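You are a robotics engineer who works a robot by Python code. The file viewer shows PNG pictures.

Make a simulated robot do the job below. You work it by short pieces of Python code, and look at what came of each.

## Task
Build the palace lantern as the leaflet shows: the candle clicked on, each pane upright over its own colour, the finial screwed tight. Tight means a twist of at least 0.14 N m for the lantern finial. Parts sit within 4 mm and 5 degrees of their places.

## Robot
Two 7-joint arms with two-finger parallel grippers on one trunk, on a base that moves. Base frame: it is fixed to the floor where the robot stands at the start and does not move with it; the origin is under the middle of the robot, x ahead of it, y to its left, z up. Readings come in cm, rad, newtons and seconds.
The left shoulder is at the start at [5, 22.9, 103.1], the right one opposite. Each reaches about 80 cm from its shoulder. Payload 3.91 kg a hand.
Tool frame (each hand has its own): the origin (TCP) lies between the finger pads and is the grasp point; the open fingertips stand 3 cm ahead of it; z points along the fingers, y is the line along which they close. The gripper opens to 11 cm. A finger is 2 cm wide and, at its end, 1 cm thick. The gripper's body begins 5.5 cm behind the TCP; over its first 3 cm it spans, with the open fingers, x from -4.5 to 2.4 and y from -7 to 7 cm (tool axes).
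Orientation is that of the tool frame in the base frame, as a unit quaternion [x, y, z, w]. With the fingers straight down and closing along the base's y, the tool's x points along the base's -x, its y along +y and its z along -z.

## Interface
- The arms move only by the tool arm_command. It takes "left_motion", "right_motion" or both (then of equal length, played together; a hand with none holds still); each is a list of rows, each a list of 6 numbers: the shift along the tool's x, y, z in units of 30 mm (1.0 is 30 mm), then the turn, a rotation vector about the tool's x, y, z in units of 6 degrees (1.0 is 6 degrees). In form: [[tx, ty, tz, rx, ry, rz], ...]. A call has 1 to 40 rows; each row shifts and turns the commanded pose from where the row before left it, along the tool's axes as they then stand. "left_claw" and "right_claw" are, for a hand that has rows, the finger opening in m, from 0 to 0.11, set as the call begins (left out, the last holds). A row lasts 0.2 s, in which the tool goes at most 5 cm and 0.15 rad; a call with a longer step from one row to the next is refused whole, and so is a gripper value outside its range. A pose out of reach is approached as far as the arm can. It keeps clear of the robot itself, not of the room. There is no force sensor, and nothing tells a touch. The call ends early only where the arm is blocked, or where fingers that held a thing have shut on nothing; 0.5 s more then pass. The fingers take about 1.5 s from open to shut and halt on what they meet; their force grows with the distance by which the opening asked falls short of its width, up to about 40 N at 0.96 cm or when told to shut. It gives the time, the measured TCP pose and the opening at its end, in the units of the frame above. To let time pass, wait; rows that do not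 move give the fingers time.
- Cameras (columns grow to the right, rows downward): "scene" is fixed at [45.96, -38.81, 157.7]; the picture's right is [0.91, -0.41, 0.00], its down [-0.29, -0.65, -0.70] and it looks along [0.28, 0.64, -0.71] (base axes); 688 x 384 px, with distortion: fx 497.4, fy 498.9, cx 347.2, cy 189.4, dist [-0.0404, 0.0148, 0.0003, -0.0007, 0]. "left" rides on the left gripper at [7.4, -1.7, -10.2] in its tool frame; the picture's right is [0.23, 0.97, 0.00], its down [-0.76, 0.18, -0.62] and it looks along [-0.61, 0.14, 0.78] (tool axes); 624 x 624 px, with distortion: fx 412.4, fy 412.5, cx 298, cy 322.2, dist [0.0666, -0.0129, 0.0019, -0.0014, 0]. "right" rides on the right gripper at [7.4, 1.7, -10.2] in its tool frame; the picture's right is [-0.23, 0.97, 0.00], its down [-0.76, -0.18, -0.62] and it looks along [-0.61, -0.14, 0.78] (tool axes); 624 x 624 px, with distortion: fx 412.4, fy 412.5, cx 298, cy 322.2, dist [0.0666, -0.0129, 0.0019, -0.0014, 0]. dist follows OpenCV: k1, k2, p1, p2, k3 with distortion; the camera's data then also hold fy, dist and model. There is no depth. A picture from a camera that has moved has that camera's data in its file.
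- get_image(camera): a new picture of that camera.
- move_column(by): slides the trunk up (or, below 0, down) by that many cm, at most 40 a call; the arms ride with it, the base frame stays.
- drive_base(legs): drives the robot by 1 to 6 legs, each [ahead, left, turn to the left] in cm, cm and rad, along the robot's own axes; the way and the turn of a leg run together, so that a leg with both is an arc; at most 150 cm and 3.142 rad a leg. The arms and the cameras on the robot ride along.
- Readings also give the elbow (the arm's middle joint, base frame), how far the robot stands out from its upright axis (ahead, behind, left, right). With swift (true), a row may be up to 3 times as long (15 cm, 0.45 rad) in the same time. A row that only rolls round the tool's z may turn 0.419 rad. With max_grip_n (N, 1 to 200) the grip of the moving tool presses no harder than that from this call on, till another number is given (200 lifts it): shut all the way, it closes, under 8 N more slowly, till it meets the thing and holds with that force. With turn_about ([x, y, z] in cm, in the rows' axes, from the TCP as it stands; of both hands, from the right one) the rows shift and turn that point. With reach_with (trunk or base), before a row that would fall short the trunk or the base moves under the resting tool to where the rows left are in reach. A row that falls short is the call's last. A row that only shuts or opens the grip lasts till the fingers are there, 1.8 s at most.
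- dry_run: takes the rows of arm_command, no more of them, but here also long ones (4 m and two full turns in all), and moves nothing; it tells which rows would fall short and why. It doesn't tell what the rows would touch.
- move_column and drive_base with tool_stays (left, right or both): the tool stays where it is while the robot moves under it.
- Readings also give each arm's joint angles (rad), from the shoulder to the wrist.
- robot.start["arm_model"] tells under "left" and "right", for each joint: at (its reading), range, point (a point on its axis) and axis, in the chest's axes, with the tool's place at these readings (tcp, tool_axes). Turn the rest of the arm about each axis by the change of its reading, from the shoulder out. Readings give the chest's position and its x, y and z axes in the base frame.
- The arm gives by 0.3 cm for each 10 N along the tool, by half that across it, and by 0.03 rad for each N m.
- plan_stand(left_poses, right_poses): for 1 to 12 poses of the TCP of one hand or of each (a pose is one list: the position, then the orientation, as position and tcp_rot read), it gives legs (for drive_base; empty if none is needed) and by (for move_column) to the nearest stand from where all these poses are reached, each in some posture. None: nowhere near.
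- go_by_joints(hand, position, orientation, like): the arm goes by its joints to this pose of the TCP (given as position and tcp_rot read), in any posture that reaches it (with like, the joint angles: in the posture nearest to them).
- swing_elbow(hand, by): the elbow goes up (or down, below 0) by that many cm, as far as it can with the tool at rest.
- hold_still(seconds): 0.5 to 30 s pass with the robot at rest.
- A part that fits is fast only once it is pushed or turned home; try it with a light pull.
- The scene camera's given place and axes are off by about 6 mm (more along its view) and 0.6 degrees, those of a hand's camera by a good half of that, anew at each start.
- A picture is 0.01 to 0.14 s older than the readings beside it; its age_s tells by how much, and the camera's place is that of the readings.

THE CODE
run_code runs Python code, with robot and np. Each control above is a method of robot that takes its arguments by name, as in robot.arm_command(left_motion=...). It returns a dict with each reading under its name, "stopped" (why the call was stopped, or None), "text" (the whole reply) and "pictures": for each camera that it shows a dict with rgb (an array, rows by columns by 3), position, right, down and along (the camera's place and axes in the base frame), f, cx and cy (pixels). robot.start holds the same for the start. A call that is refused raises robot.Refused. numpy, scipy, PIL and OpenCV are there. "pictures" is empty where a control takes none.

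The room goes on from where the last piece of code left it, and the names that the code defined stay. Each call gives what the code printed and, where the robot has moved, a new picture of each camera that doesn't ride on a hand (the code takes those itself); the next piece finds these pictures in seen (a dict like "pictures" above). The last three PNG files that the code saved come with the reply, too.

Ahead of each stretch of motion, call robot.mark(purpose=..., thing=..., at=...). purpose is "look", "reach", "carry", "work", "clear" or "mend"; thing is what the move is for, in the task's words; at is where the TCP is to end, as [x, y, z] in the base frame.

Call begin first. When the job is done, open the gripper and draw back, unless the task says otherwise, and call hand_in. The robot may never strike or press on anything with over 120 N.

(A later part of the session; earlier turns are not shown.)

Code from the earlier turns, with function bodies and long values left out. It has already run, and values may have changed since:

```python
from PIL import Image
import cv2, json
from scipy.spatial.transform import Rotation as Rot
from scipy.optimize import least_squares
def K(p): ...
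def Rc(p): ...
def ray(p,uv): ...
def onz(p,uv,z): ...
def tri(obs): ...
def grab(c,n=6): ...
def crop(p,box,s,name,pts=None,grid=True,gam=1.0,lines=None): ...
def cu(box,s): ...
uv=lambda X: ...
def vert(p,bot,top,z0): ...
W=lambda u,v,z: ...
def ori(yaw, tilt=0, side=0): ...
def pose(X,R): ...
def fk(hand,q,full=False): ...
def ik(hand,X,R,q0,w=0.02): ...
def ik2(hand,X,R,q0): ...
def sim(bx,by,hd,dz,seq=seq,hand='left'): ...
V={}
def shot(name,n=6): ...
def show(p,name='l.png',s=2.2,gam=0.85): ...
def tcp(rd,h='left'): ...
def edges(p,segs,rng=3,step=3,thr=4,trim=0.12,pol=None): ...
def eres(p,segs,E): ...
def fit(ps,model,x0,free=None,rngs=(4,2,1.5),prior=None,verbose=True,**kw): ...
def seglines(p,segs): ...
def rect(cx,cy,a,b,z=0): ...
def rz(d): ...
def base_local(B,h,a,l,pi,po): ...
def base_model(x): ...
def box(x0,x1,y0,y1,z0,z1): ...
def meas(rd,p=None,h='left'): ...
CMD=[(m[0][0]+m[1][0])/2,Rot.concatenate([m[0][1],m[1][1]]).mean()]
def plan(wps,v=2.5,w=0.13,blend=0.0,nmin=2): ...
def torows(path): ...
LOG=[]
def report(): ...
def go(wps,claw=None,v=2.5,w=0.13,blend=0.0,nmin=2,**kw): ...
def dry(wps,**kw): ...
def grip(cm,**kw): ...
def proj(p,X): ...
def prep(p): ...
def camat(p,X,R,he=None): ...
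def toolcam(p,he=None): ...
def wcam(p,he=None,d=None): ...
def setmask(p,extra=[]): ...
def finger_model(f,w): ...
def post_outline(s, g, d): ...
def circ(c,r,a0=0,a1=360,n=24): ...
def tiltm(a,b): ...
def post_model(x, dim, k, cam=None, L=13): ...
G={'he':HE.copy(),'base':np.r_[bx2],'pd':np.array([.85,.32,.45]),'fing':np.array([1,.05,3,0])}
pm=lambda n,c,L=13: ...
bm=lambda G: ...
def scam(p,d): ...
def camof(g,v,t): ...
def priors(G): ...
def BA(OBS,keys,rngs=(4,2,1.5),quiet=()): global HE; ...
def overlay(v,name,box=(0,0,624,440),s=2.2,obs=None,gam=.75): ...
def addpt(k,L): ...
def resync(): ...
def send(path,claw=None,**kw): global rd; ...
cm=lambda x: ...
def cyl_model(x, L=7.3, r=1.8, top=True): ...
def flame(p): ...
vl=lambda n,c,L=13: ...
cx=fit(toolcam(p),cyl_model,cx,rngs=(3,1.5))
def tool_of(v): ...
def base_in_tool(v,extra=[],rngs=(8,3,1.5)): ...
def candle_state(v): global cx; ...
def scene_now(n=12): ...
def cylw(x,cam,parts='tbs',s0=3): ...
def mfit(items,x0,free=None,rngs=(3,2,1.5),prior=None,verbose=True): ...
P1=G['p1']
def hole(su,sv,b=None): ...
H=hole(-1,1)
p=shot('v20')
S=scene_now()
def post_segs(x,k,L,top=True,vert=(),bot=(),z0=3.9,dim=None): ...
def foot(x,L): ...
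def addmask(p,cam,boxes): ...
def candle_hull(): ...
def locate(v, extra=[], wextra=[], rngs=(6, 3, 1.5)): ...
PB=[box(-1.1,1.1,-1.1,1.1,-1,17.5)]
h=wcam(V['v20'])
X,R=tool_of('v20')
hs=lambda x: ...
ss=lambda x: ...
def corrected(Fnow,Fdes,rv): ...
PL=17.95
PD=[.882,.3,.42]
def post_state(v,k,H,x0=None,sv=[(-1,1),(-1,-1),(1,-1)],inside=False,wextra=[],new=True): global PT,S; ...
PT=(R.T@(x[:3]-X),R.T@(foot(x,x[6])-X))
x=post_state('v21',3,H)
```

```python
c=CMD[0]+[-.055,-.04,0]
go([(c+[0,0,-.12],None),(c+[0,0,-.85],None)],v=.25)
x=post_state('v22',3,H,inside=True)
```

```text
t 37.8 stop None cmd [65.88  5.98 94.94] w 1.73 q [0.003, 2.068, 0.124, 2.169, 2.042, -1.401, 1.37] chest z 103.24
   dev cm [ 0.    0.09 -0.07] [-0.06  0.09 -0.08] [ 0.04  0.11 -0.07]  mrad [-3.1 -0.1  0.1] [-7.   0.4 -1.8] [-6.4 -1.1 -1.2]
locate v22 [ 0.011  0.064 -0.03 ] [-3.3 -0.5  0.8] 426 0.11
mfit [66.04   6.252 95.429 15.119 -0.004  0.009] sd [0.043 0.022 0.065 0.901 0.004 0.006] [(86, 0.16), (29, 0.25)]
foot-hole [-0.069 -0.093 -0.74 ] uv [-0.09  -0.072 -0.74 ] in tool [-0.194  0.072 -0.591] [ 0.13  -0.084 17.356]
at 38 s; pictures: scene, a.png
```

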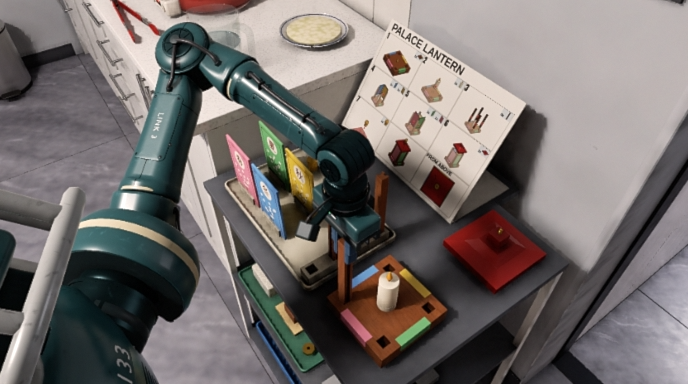

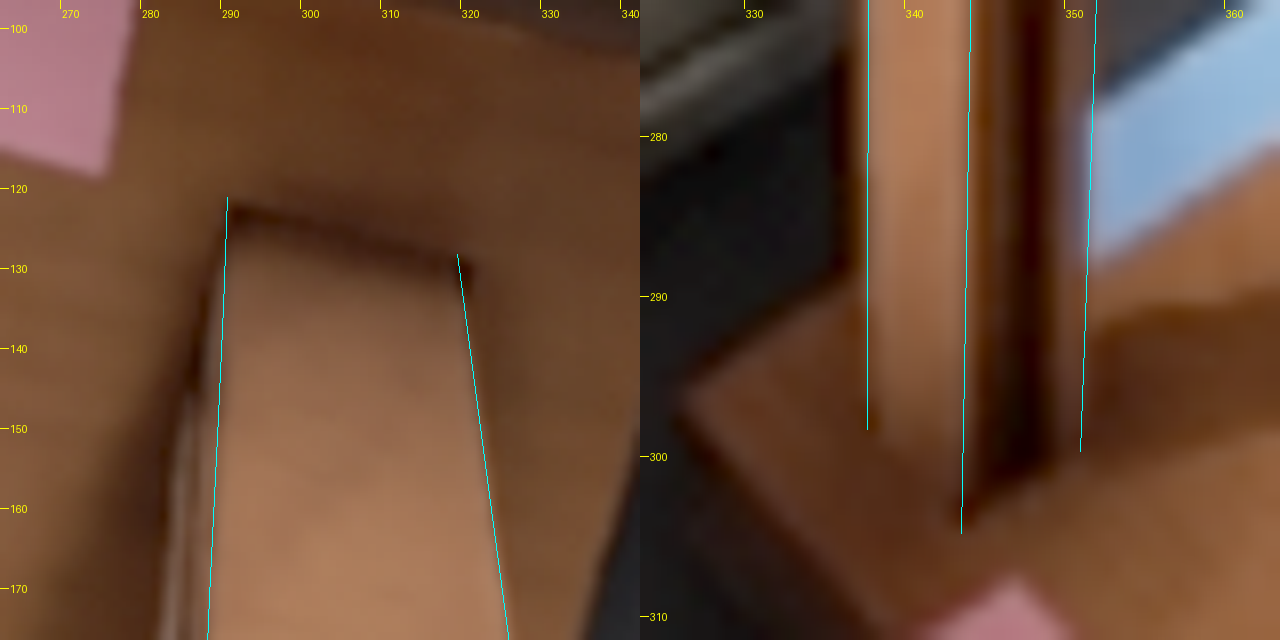

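```python
h10=wcam(V['v10']);cn=G['base'][:3]+rz(14.69)@[-5.49+.93,-5.49-.93,0]
ds=np.arange(1,3,.05);e=[np.linalg.norm(proj(h10,cn-[0,0,d])[0]-[176.2,23.3]) for d in ds];HD=ds[np.argmin(e)];print(HD,min(e))
robot.mark(purpose='work',thing='first post',at=[float(H[0]),float(H[1]),93.8])
go([(CMD[0]+[0,0,-(HD-.65)-.6],None)],v=.45)
x=post_state('v23',3,H,inside=True)
```

```text
1.8500000000000008 1.2805571090174406
t 39.1 stop None cmd [65.88  5.98 93.14] w 1.73 q [-0.014, 2.058, 0.108, 2.185, 2.011, -1.374, 1.384] chest z 103.27
   dev cm [0.   0.14 0.58] [-0.17  0.09  0.69] [-0.04  0.06  0.62]  mrad [-4.6 -4.3 -2. ] [-4.  -3.2 -1.5] [-4.9 -4.1  0.2]
locate v23 [ 0.025  0.077 -0.093] [-5.5 -0.4  0.7] 437 0.11
mfit [65.995  6.272 94.262 14.755 -0.007  0.009] sd [0.042 0.023 0.067 0.508 0.004 0.005] [(82, 0.16), (26, 0.18)]
foot-hole [-0.118 -0.126 -1.906] uv [-0.146 -0.092 -1.906] in tool [-0.206  0.073 -0.573] [ 0.192 -0.103 17.372]
at 39 s; pictures: scene, a.png
```

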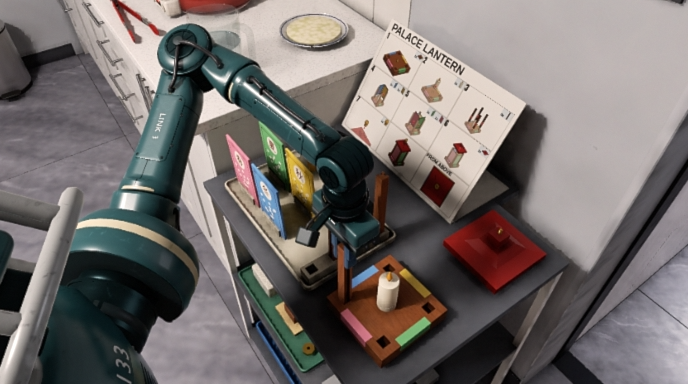

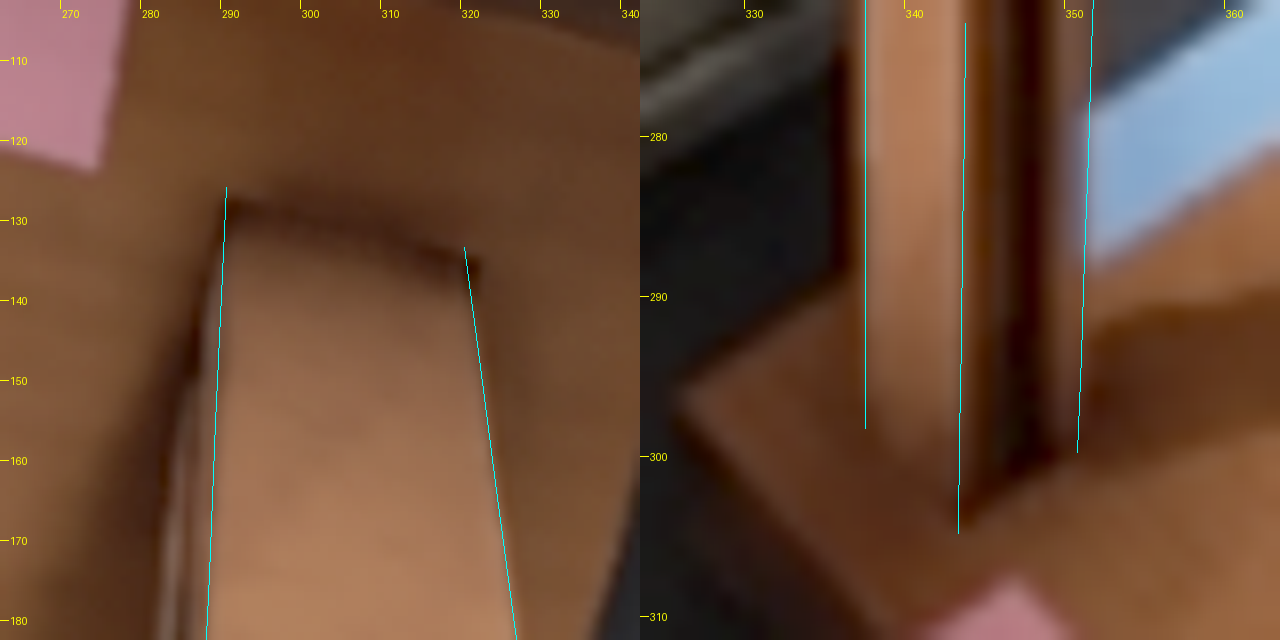

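```python
z0=tool_of('v23')[0][2]
go([([CMD[0][0],CMD[0][1],93.98],None)],v=.35)
shot('v24');locate('v24',PB);print('rise',tool_of('v24')[0][2]-z0)
```

```text
t 40.1 stop None cmd [65.88  5.98 93.98] w 1.73 q [-0.007, 2.058, 0.11, 2.183, 2.018, -1.381, 1.381] chest z 103.28
   dev cm [-0.17  0.09  0.01] [-0.03  0.04 -0.03] [ 0.02 -0.02  0.  ]  mrad [-4.8 -2.4 -1.9] [-6.1 -1.2  1.5] [-6.8 -1.9 -0.6]
locate v24 [ 0.001  0.141 -0.113] [-5.4 -0.2 -0.1] 435 0.11
rise 0.171830523170172
at 40 s; pictures: scene
```

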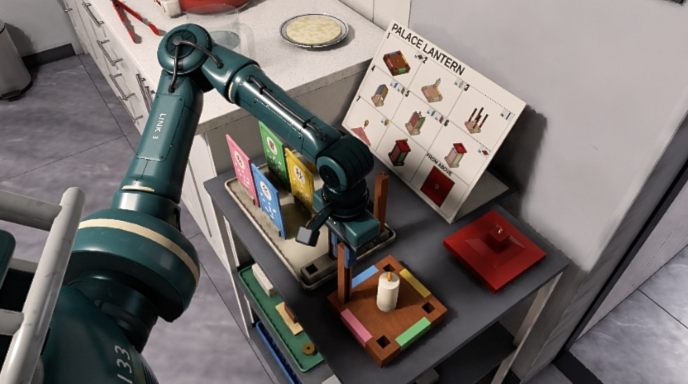

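```python
def floor_model(x,which):
    d,a=x[0],x[1];Sg=[]
    for su,sv in which:
        c=np.array([su*5.49,sv*5.49,0]);Sg+=[(c+[a,-a,-d],c+[a,a*.6,-d])]
        if su<0:Sg+=[(c+[a,-a,-d],c+[0,-a,-d])]
    return np.array(Sg)@rz(G['base'][3]).T+G['base'][:3]
for v in('v10','v12','v17'):
    locate(v,[cyl_model(cx)]);h=wcam(V[v])
    for w in([(-1,-1)],[(1,-1)]): mfit([(h,lambda x:floor_model(x,w))],[1.8,.925],free=[0],rngs=(3,2))
    r=mfit([(h,lambda x:floor_model(x,[(-1,-1),(1,-1)]))],[1.8,.925],rngs=(3,2))
crop(h,(135,0,225,65),10,'a.png',gam=.5,lines=seglines(h,floor_model(r,[(-1,-1),(1,-1)])))
crop(h,(135,255,205,315),12,'b.png',gam=.5,lines=seglines(h,floor_model(r,[(-1,-1),(1,-1)])))
crop(V['v20'],(410,115,480,180),12,'c.png',gam=.5)
```

```text
locate v10 [ 0.013  0.067 -0.   ] [-1.4  1.  -1.5] 551 0.11
mfit [1.731 0.925] sd [0.058] [(8, 0.34)]
mfit [1.639 0.925] sd [0.047] [(2, 0.06)]
mfit [0.972 0.758] sd [0.143 0.02 ] [(15, 0.06)]
locate v12 [ 0.027  0.001 -0.125] [-1.1  2.   0.2] 611 0.13
mfit [1.734 0.925] sd [0.033] [(19, 0.22)]
mfit [1.674 0.925] sd [0.039] [(2, 0.03)]
mfit [1.64  0.905] sd [0.049 0.011] [(17, 0.07)]
locate v17 [-0.004  0.044 -0.049] [-0.9  0.5 -0.7] 612 0.13
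mfit [1.734 0.925] sd [0.037] [(17, 0.23)]
mfit [1.671 0.925] sd [0.039] [(2, 0.0)]
mfit [1.636 0.905] sd [0.049 0.012] [(15, 0.06)]
at 40 s; pictures: a.png, b.png, c.png
```

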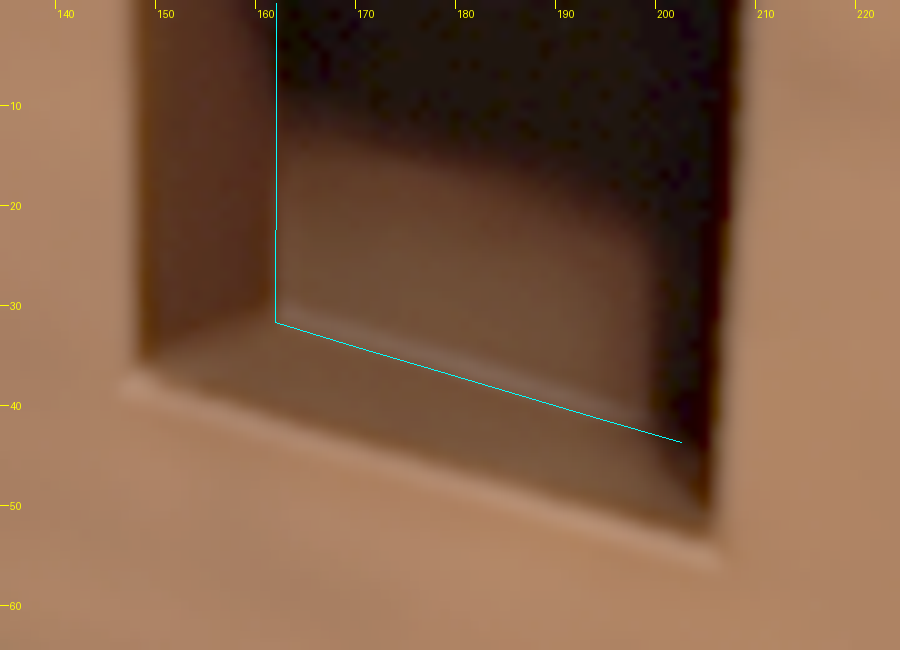

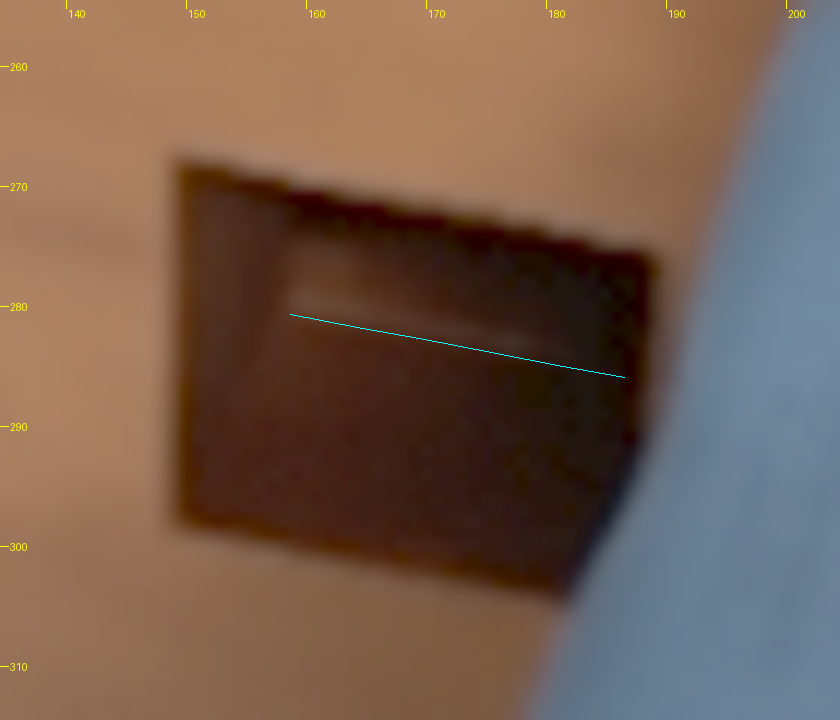

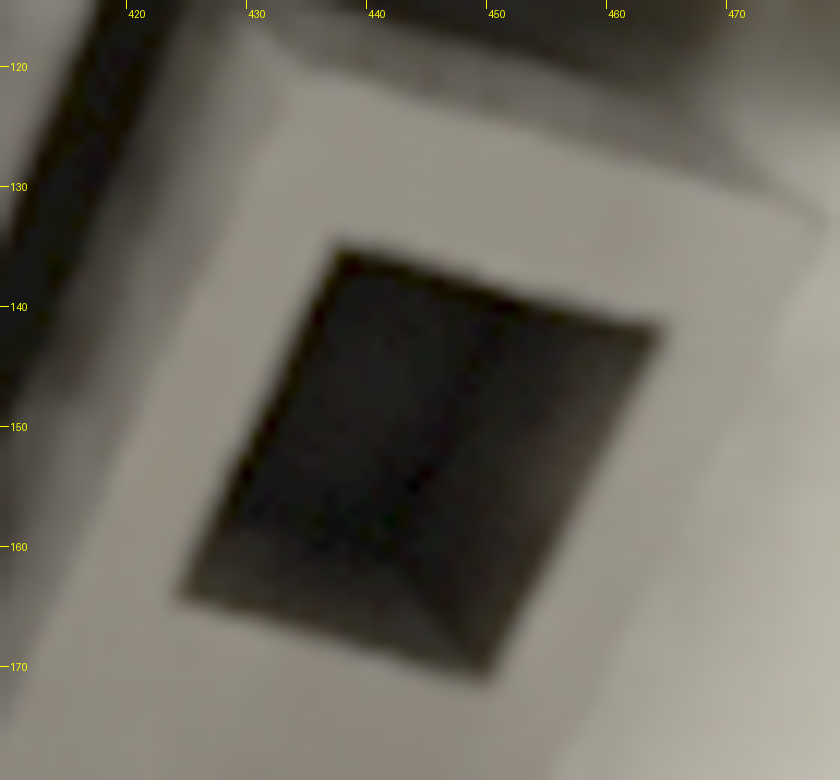

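```python
go([([CMD[0][0],CMD[0][1],92.7],None)],v=.4)
shot('v25');locate('v25',PB);print('rise',tool_of('v25')[0][2]-z0)
go([([CMD[0][0],CMD[0][1],93.9],None)],v=.4)
shot('v26');locate('v26',PB);print('rise',tool_of('v26')[0][2]-z0)
```

```text
t 41.2 stop None cmd [65.88  5.98 92.7 ] w 1.74 q [-0.026, 2.061, 0.115, 2.182, 2.011, -1.372, 1.384] chest z 103.31
   dev cm [-0.04 -0.07  1.02] [-0.09 -0.07  1.04] [0.09 0.15 1.06]  mrad [-2.6 -4.1 -1.9] [-2.3 -2.2 -2.5] [-2.  -3.2 -0.5]
locate v25 [-0.018  0.093 -0.07 ] [-5.2 -0.4  1. ] 439 0.12
rise -0.016476538127278673
t 42.5 stop None cmd [65.88  5.98 93.9 ] w 1.73 q [-0.016, 2.063, 0.115, 2.185, 2.016, -1.377, 1.386] chest z 103.17
   dev cm [-0.09 -0.09 -0.14] [-0.03 -0.08 -0.05] [-0.04 -0.04 -0.12]  mrad [-2.6 -4.1 -1.9] [-1.7 -2.4 -1.8] [-2.4 -3.3 -0.2]
locate v26 [ 0.002  0.179 -0.017] [-6.  -1.1  0.7] 436 0.13
rise 0.09933105349315952
at 43 s; pictures: scene
```

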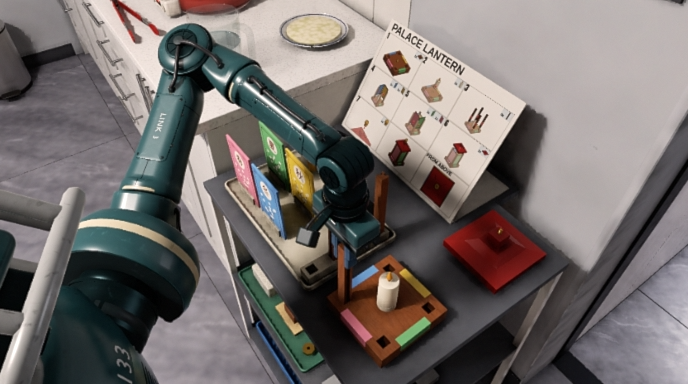

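```python
def release_to_post(name,zseat,nxt,nname):
    robot.mark(purpose='clear',thing=name,at=[float(CMD[0][0]),float(CMD[0][1]),99.5])
    c=np.r_[CMD[0][:2],zseat];send([(c,CMD[1])]*3,claw=3.6)
    Pn=G[nxt];robot.mark(purpose='reach',thing=nname,at=[float(Pn[0]),float(Pn[1]),92.9])
    go([([c[0],c[1],99.7],None),([Pn[0]+.06,Pn[1]-.06,99.5],ori(12.8)),([Pn[0]+.06,Pn[1]-.06,92.9],None)],v=2.8,blend=.7)
def prefit(v,k,name):
    p=shot(v);show(p);setmask(p);h=wcam(p);X,R=tool_of(v)
    x=mfit([(h,lambda x:post_segs(x,k,15.5,True,[(-1,1),(-1,-1)],z0=0,dim=PD))],[*G[name][:3],12.8,0,0],rngs=(7,3,1.5),prior=lambda y:np.r_[y[4:6]/.004])
    print('in tool',R.T@(x[:3]-X),R.T@(foot(x,PL)-X));return R.T@(x[:3]-X)
release_to_post('first post',93.7,'p2','second post')
o=prefit('v27',2,'p2')
```

```text
t 43.2 stop None cmd [65.88  5.98 93.7 ] w 3.62 q [-0.019, 2.061, 0.113, 2.187, 2.011, -1.372, 1.388] chest z 103.18
   dev cm [-0.06  0.08 -0.04] [-0.15 -0.02  0.01] [-0.02 -0.06 -0.09]  mrad [-2.6 -4.1 -1.9] [-0.6 -1.5 -1. ] [-3.5 -4.1 -0.1]
t 45.6 stop None cmd [68.17 16.48 92.9 ] w 3.62 q [0.6, 1.976, -0.541, 2.077, 1.909, -1.494, 1.021] chest z 103.14
   dev cm [-0.01 -0.05 -0.07] [0.06 0.07 0.05] [ 0.05 -0.05 -0.11]  mrad [-2.2  1.8 -1. ] [-1.9  1.7 -1.2] [-1.3  0.2 -1.9]
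mfit [68.173 16.55  93.693 12.678  0.    -0.003] sd [0.023 0.012 0.029 0.314 0.002 0.003] [(163, 0.11)]
in tool [ 0.022  0.07  -0.821] [-0.069  0.089 17.129]
at 46 s; pictures: scene, l.png
```

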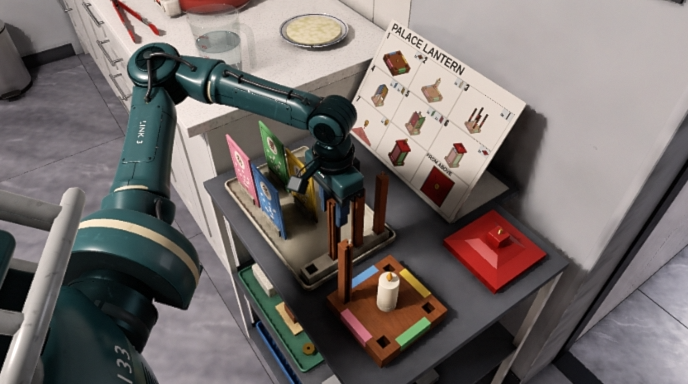

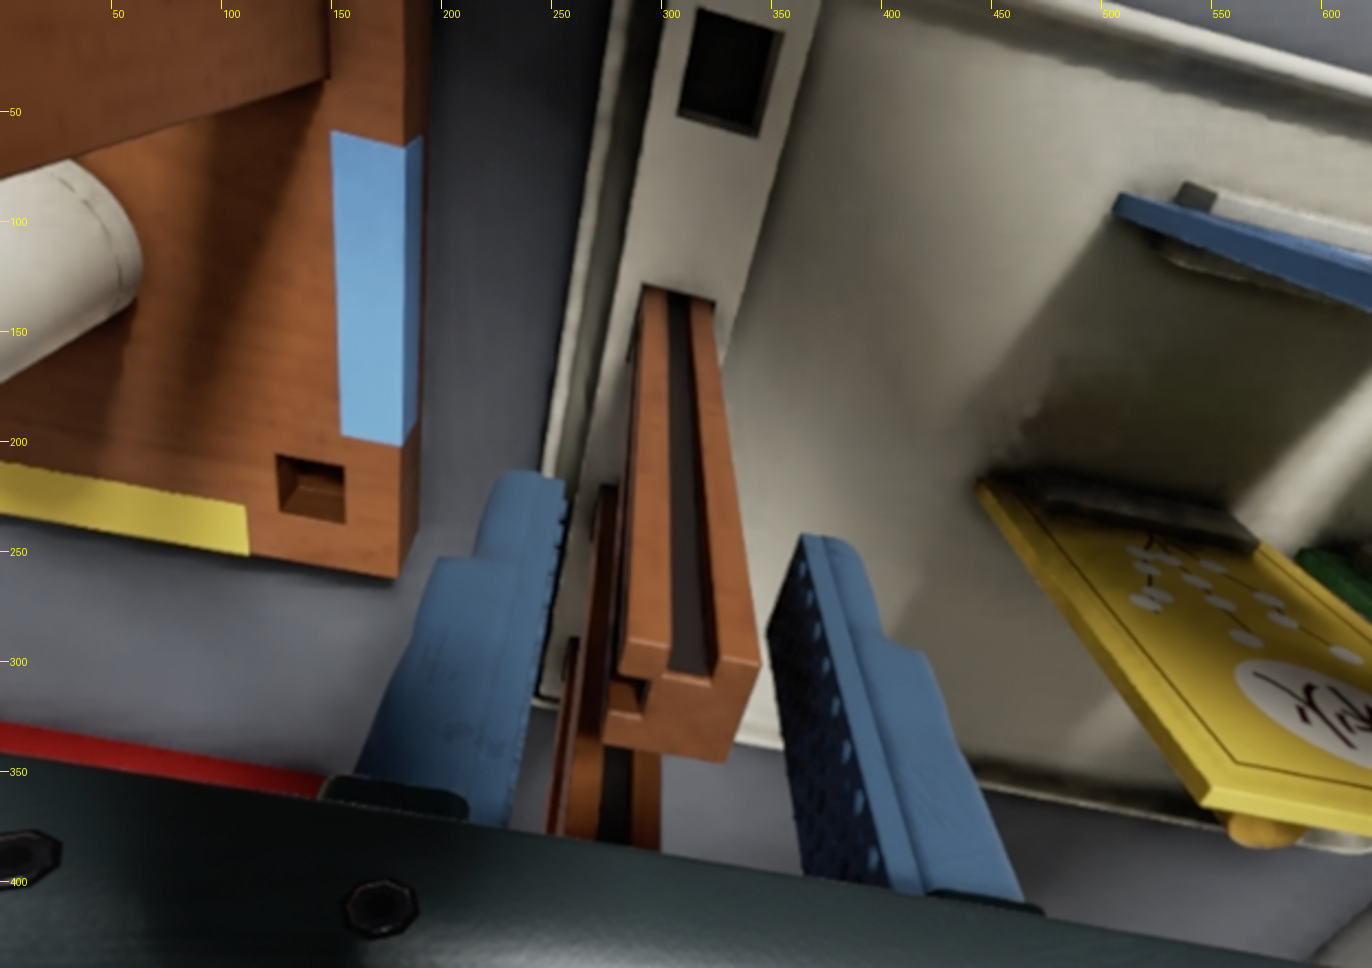

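```python
LW=lambda u,v,z:np.r_[(G['base'][:3]+rz(G['base'][3])@[u,v,0])[:2],z]
def post_hull(su,sv): return box(su*5.49-1,su*5.49+1,sv*5.49-1,sv*5.49+1,0,16.3)@rz(G['base'][3]).T+G['base'][:3]
placed=[post_hull(-1,1)]
grip(0);H=hole(1,1);PT=(o*[1,0,1],np.array([o[0],0,o[2]+PL]))
robot.mark(purpose='carry',thing='second post',at=[float(H[0]),float(H[1]),93.7])
go([([CMD[0][0],CMD[0][1],98.2],None),([H[0],H[1],98.0],ori(14.7)),([H[0],H[1],96.1],None)],v=1.8,blend=.7)
x=post_state('v28',2,H,sv=[(-1,1),(1,-1)],wextra=placed);show(V['v28'])
```

```text
t 46.4 stop None cmd [68.17 16.48 92.9 ] w 1.75 q [0.6, 1.976, -0.541, 2.077, 1.909, -1.494, 1.021] chest z 103.14
   dev cm [-0.   -0.04 -0.06] [0.06 0.08 0.07] [ 0.05 -0.05 -0.11]  mrad [-2.  -0.2 -1. ] [-1.6  1.3 -1. ] [-1.3  0.2 -1.9]
t 49.2 stop None cmd [76.58  9.06 96.1 ] w 1.72 q [-0.281, 2.072, 0.276, 1.737, 2.039, -1.456, 1.063] chest z 103.14
   dev cm [-0.05  0.07 -0.14] [ 0.03  0.09 -0.09] [-0.01 -0.08 -0.23]  mrad [ 0.3 -2.   0.1] [-1.5 -3.   0.6] [-0.7 -1.6 -0.7]
locate v28 [0.038 0.062 0.005] [-3.1 -0.4 -0.7] 329 0.07
mfit [76.64   9.208 96.71  15.753 -0.008  0.003] sd [0.031 0.017 0.042 0.635 0.001 0.002] [(92, 0.12), (19, 0.1)]
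foot-hole [0.01  0.011 0.541] uv [0.012 0.008 0.541] in tool [-0.042  0.04  -0.746] [ 0.076 -0.003 17.204]
at 49 s; pictures: scene, a.png, l.png
```

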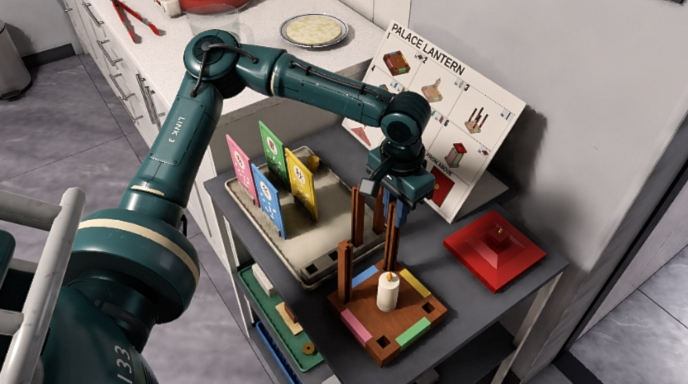

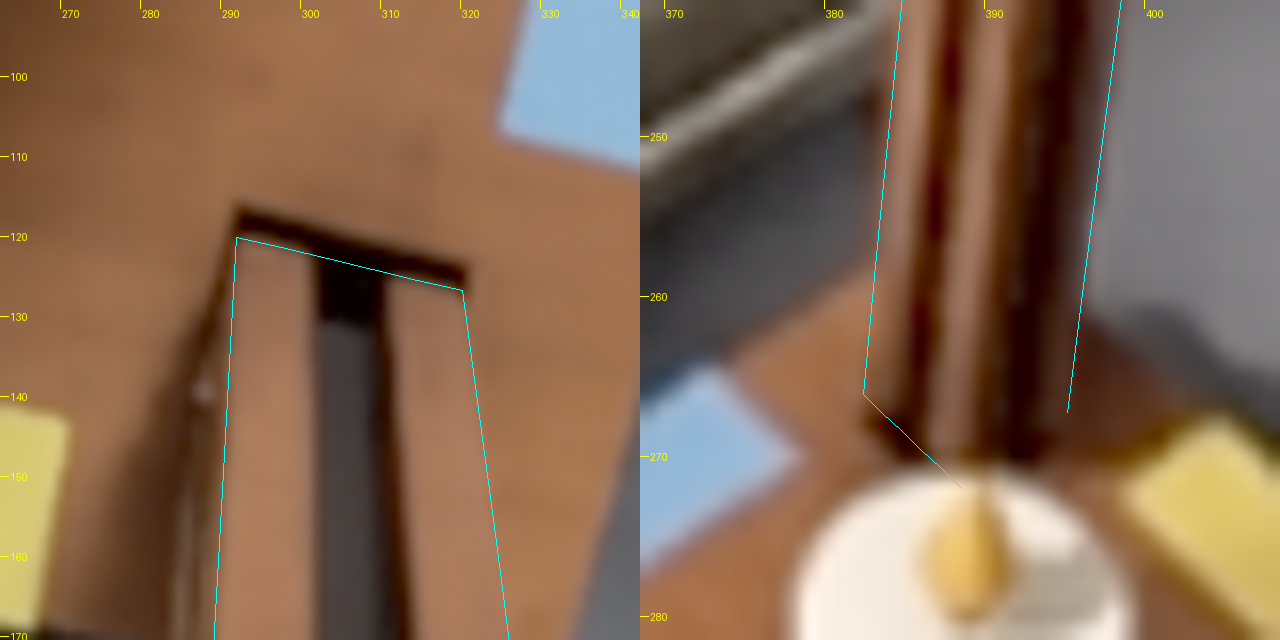

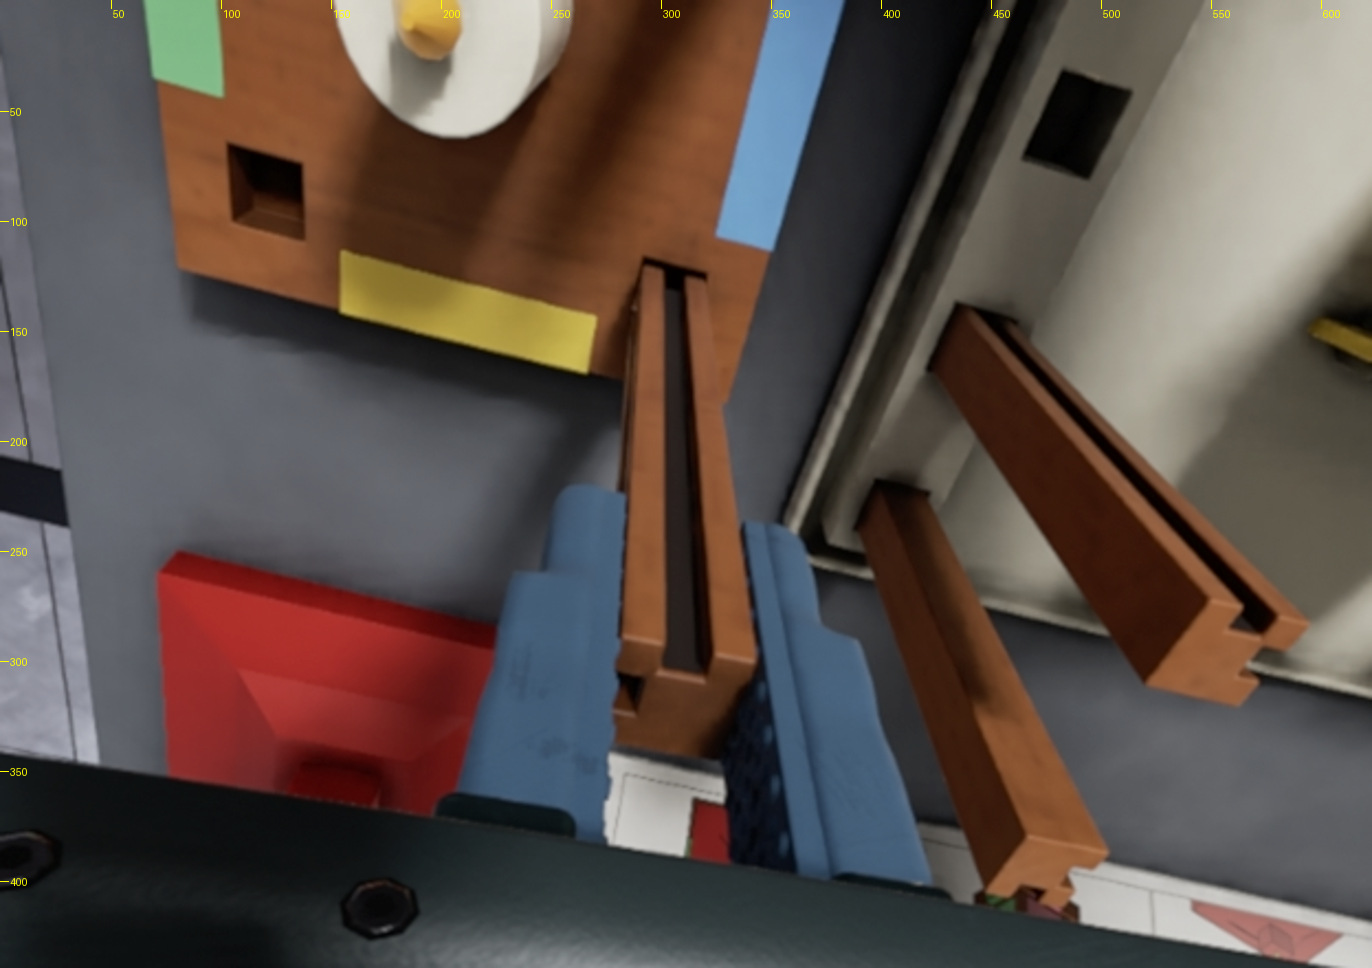

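```python
def devz(): return np.mean([a[2] for a,b in LOG[-1][2]])-CMD[0][2]
def insert_post(x,H,v):
    f=foot(x,PL)-H;c=CMD[0]-[f[0],f[1],0]
    go([(c-[0,0,max(f[2]-.25,.05)],None),(c-[0,0,f[2]+.55],None)],v=.35)
    if devz()>.2: print('NOT IN');return False
    go([(c-[0,0,f[2]+1.75+.4],None)],v=.65)
    shot(v);locate(v,PB,placed);z=tool_of(v)[0][2];print('seat tcp z',z,'top',z-PT[0][2])
    return z<93.95
if insert_post(x,H,'v29'):
    release_to_post('second post',93.72,'p3','third post')
    o=prefit('v30',1,'p3')
```

```text
t 50.5 stop None cmd [76.57  9.05 95.01] w 1.72 q [-0.288, 2.059, 0.265, 1.752, 2.021, -1.435, 1.072] chest z 103.14
   dev cm [-0.12  0.02 -0.1 ] [-0.11  0.03 -0.04] [-0.03  0.01 -0.14]  mrad [ 0.3 -2.   0.1] [-0.3 -4.1  0.9] [-1.  -3.4  1.4]
t 51.4 stop None cmd [76.57  9.05 93.41] w 1.72 q [-0.309, 2.051, 0.258, 1.765, 2.004, -1.407, 1.079] chest z 103.32
   dev cm [-0.12 -0.02  0.33] [-0.06 -0.01  0.33] [-0.07 -0.02  0.42]  mrad [ 2.5 -3.7  0.1] [ 0.7 -3.7  0.7] [ 1.  -3.7 -0.3]
locate v29 [ 0.044  0.116 -0.036] [-3.8 -1.  -1. ] 357 0.08
seat tcp z 93.72868428275468 top 94.4744639439992
t 52.1 stop None cmd [76.57  9.05 93.72] w 3.64 q [-0.307, 2.051, 0.257, 1.766, 2.002, -1.405, 1.08] chest z 103.18
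   dev cm [-0.02  0.   -0.01] [0.01 0.   0.09] [ 0.02 -0.08 -0.05]  mrad [ 2.5 -3.7  0.1] [ 2.1 -4.8  1.2] [ 0.5 -6.3 -0.1]
t 54.7 stop None cmd [73.64 17.7  92.9 ] w 3.64 q [0.398, 1.847, -0.328, 1.85, 1.84, -1.578, 0.935] chest z 103.13
   dev cm [ 0.   -0.08 -0.04] [ 0.03 -0.04 -0.06] [ 0.1  -0.1  -0.02]  mrad [-2.  -0.2  5.2] [-2.2  3.7  3.5] [-2.7 -0.   2.4]
mfit [73.633 17.746 93.645 13.005  0.001 -0.005] sd [0.025 0.013 0.032 0.328 0.002 0.004] [(168, 0.12)]
in tool [ 0.021  0.118 -0.79 ] [-0.114  0.156 17.159]
at 55 s; pictures: scene, l.png
```

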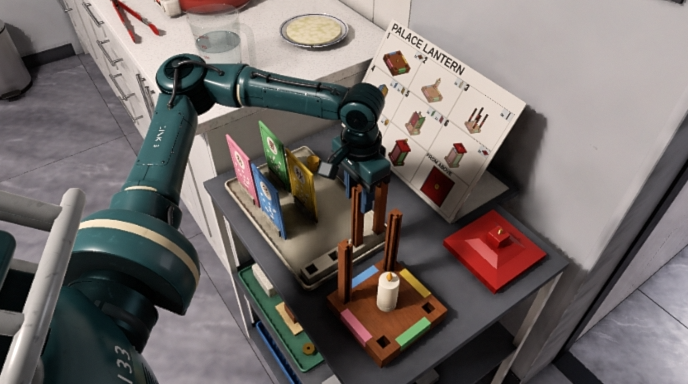

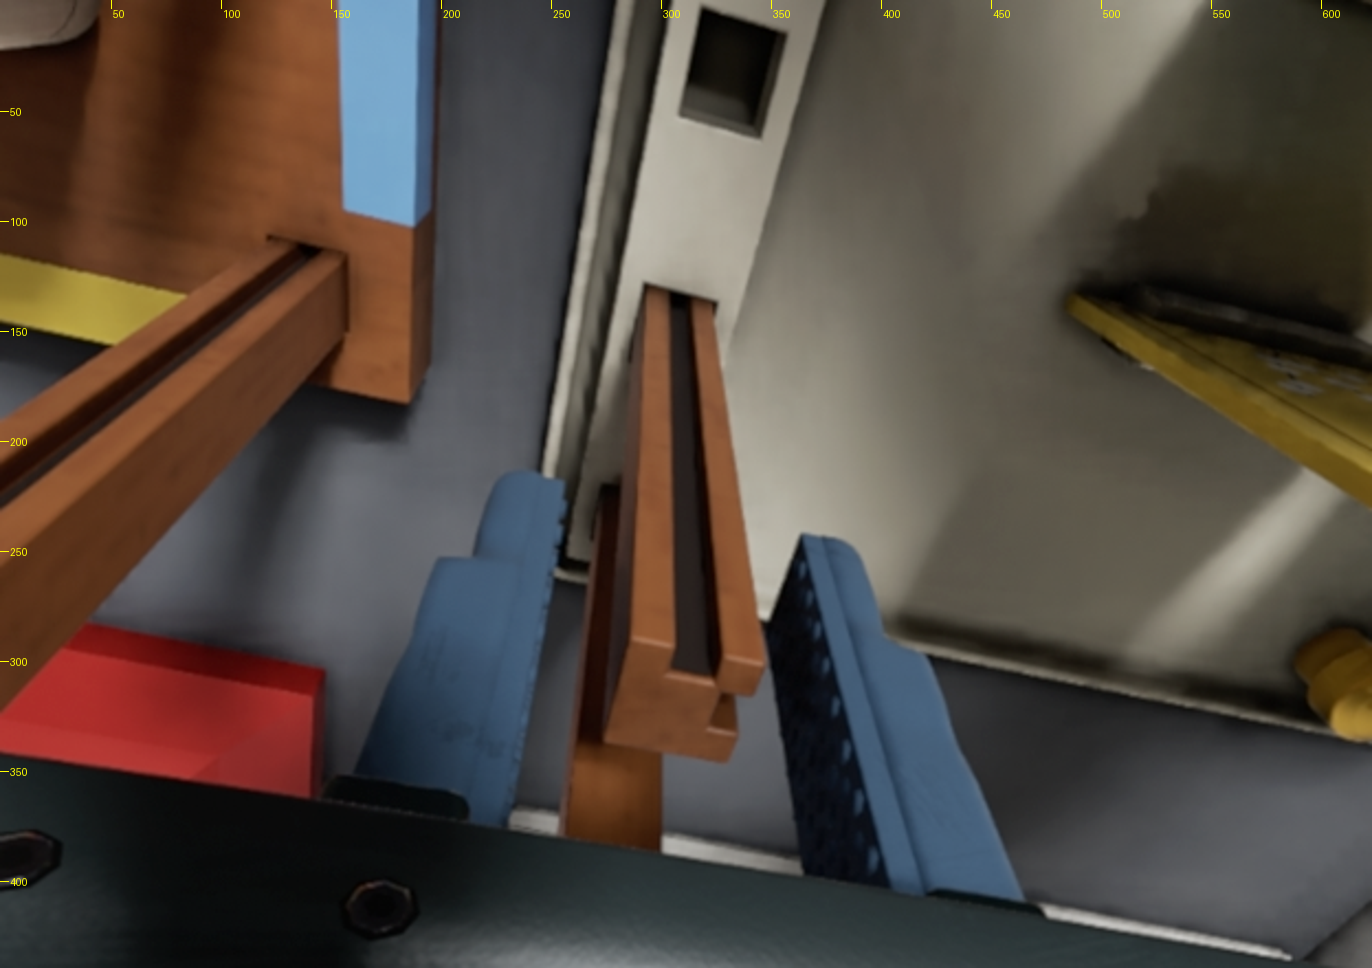

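```python
placed.append(post_hull(1,1))
grip(0);H=hole(1,-1);PT=(o*[1,0,1],np.array([o[0],0,o[2]+PL]))
robot.mark(purpose='carry',thing='third post',at=[float(H[0]),float(H[1]),93.7])
wp=[([CMD[0][0],CMD[0][1],98.7],None),(LW(10.3,7.8,98.9),None),(LW(10.3,1.5,98.7),ori(14.7)),([H[0],H[1],97.8],None),([H[0],H[1],96.1],None)]
dry(wp,v=2.2,blend=.8)
go(wp,v=2.2,blend=.8)
x=post_state('v31',1,H,wextra=placed);show(V['v31'])
```

```text
t 55.4 stop None cmd [73.64 17.7  92.9 ] w 1.76 q [0.398, 1.847, -0.328, 1.85, 1.838, -1.58, 0.929] chest z 103.12
   dev cm [ 0.   -0.07 -0.03] [ 0.11 -0.01 -0.03] [ 0.07  0.02 -0.03]  mrad [ 0.  0. -5.] [-0.6  0.1 -4.3] [ 0.1  0.2 -3.5]
every row is in reach
t 59.0 stop None cmd [79.36 -1.56 96.1 ] w 1.75 q [-0.642, 2.344, 0.541, 1.548, 2.185, -1.363, 1.143] chest z 103.15
   dev cm [-0.11  0.17 -0.1 ] [ 0.05  0.09 -0.14] [-0.07  0.   -0.08]  mrad [-2.  -0.3  2.1] [0.5 1.1 0.9] [-0.9 -0.9  0.6]
locate v31 [ 0.029 -0.007 -0.011] [0.6 1.1 0.5] 318 0.06
mfit [79.426 -1.415 96.668 15.052 -0.005  0.007] sd [0.04  0.028 0.052 0.592 0.002 0.002] [(95, 0.13), (36, 0.12)]
foot-hole [-0.066  0.06   0.499] uv [-0.049  0.075  0.499] in tool [-0.081  0.047 -0.689] [ 0.047 -0.012 17.261]
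at 59 s; pictures: scene, a.png, l.png
```

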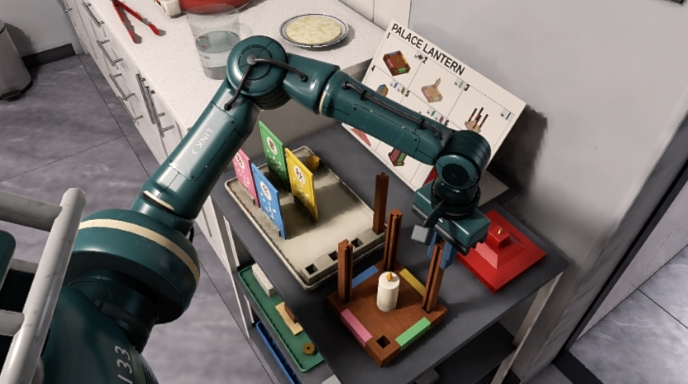

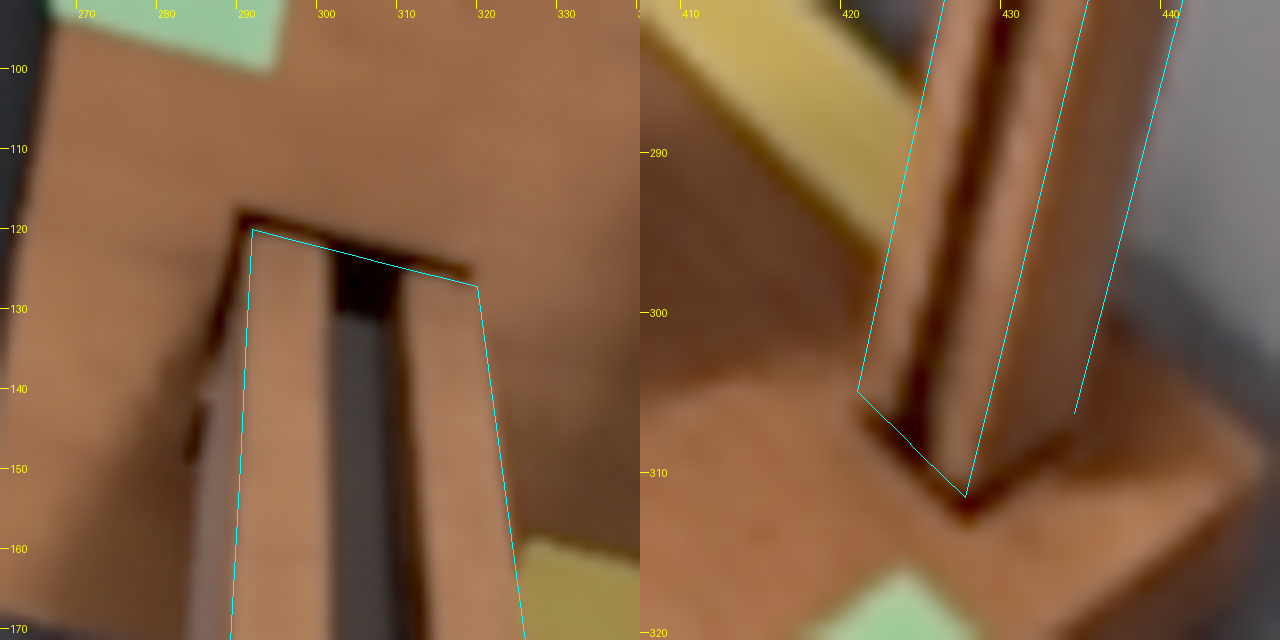

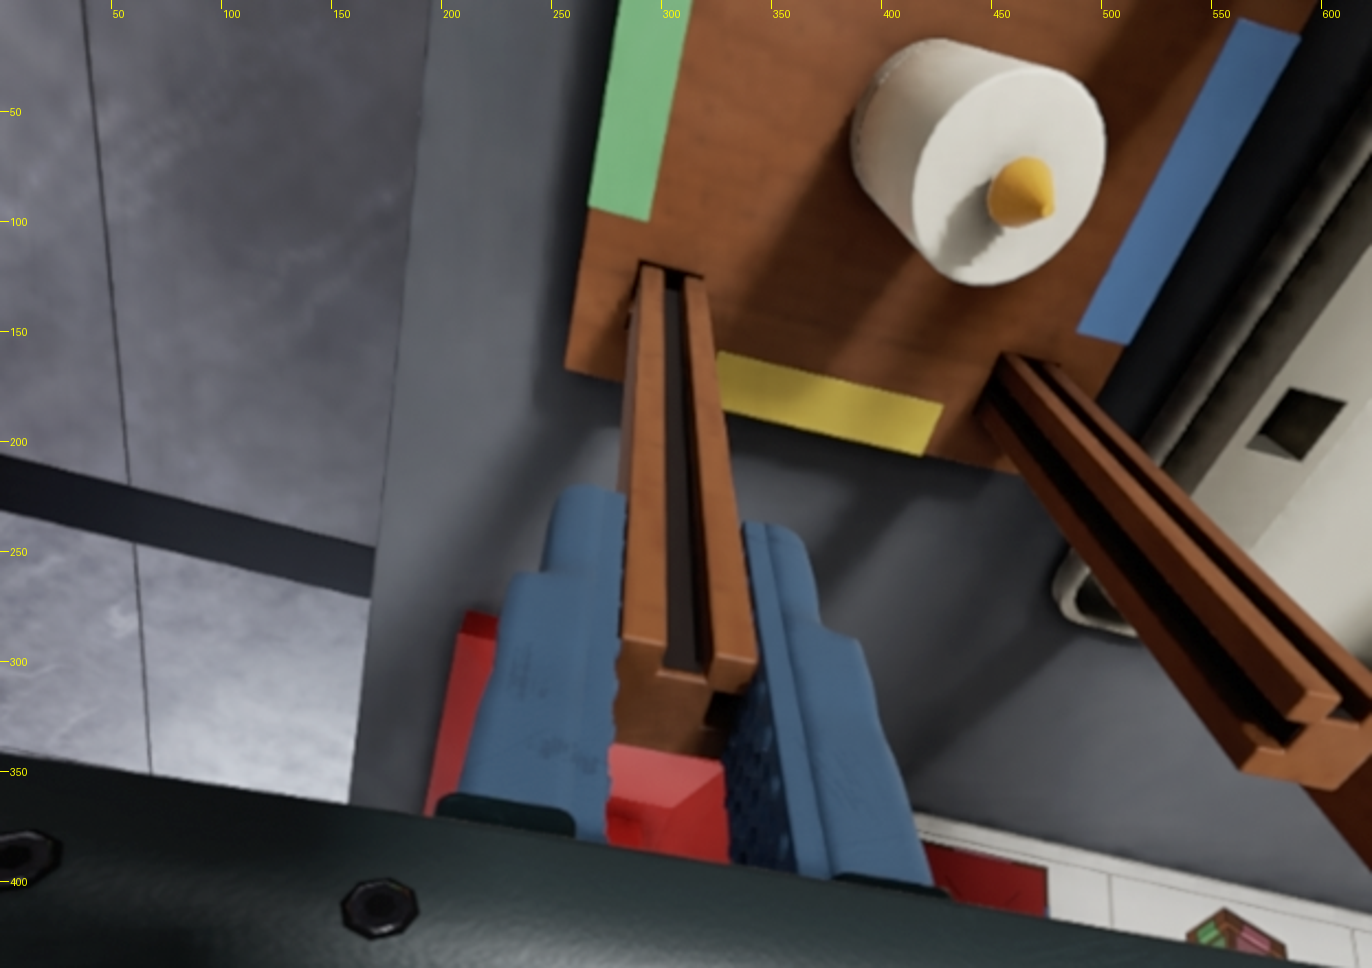

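```python
if insert_post(x,H,'v32'):
    G['p4'][1]+=.08
    release_to_post('third post',93.75,'p4','fourth post')
    G['p4'][1]-=.08
    o=prefit('v33',0,'p4')
```

```text
t 60.2 stop None cmd [79.43 -1.62 95.05] w 1.75 q [-0.66, 2.342, 0.538, 1.553, 2.176, -1.342, 1.145] chest z 103.15
   dev cm [-0.04 -0.04  0.04] [-0.02 -0.12  0.11] [-0.    0.01  0.01]  mrad [0.  0.  0.1] [ 0.6  0.8 -0.7] [-0.1 -0.9 -0.5]
t 61.3 stop None cmd [79.43 -1.62 93.45] w 1.75 q [-0.681, 2.339, 0.531, 1.567, 2.162, -1.311, 1.154] chest z 103.16
   dev cm [-0.04 -0.04  0.24] [-0.05 -0.02  0.43] [-0.02 -0.03  0.3 ]  mrad [ 0.3 -2.   0.1] [ 2.5 -1.8 -1.8] [ 2.4 -2.2 -0.5]
locate v32 [ 0.053  0.071 -0.077] [-0.2  1.9  1.5] 342 0.08
seat tcp z 93.71241084816185 top 94.40122397566363
t 62.0 stop None cmd [79.43 -1.62 93.75] w 3.64 q [-0.679, 2.339, 0.531, 1.569, 2.162, -1.311, 1.155] chest z 103.14
   dev cm [-0.05 -0.06 -0.07] [-0.06 -0.04  0.12] [-0.03 -0.06 -0.  ]  mrad [ 2.2 -1.7  0.1] [ 2.7 -1.7 -1.9] [ 2.  -2.3 -1.1]
t 65.3 stop None cmd [79.07 19.03 92.9 ] w 3.64 q [-0.105, 1.763, 0.188, 1.602, 1.761, -1.642, 0.819] chest z 103.15
   dev cm [ 0.17  0.04 -0.12] [ 0.24  0.04 -0.  ] [ 0.13  0.04 -0.11]  mrad [ 0.7 -6.   1. ] [ 1.3 -4.8  0.2] [ 1.7 -4.3  1.9]
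mfit [79.169 19.064 93.625 12.665  0.    -0.003] sd [0.024 0.012 0.03  0.318 0.002 0.003] [(157, 0.08)]
in tool [ 0.086  0.017 -0.793] [ 0.121  0.008 17.157]
at 65 s; pictures: scene, l.png
```

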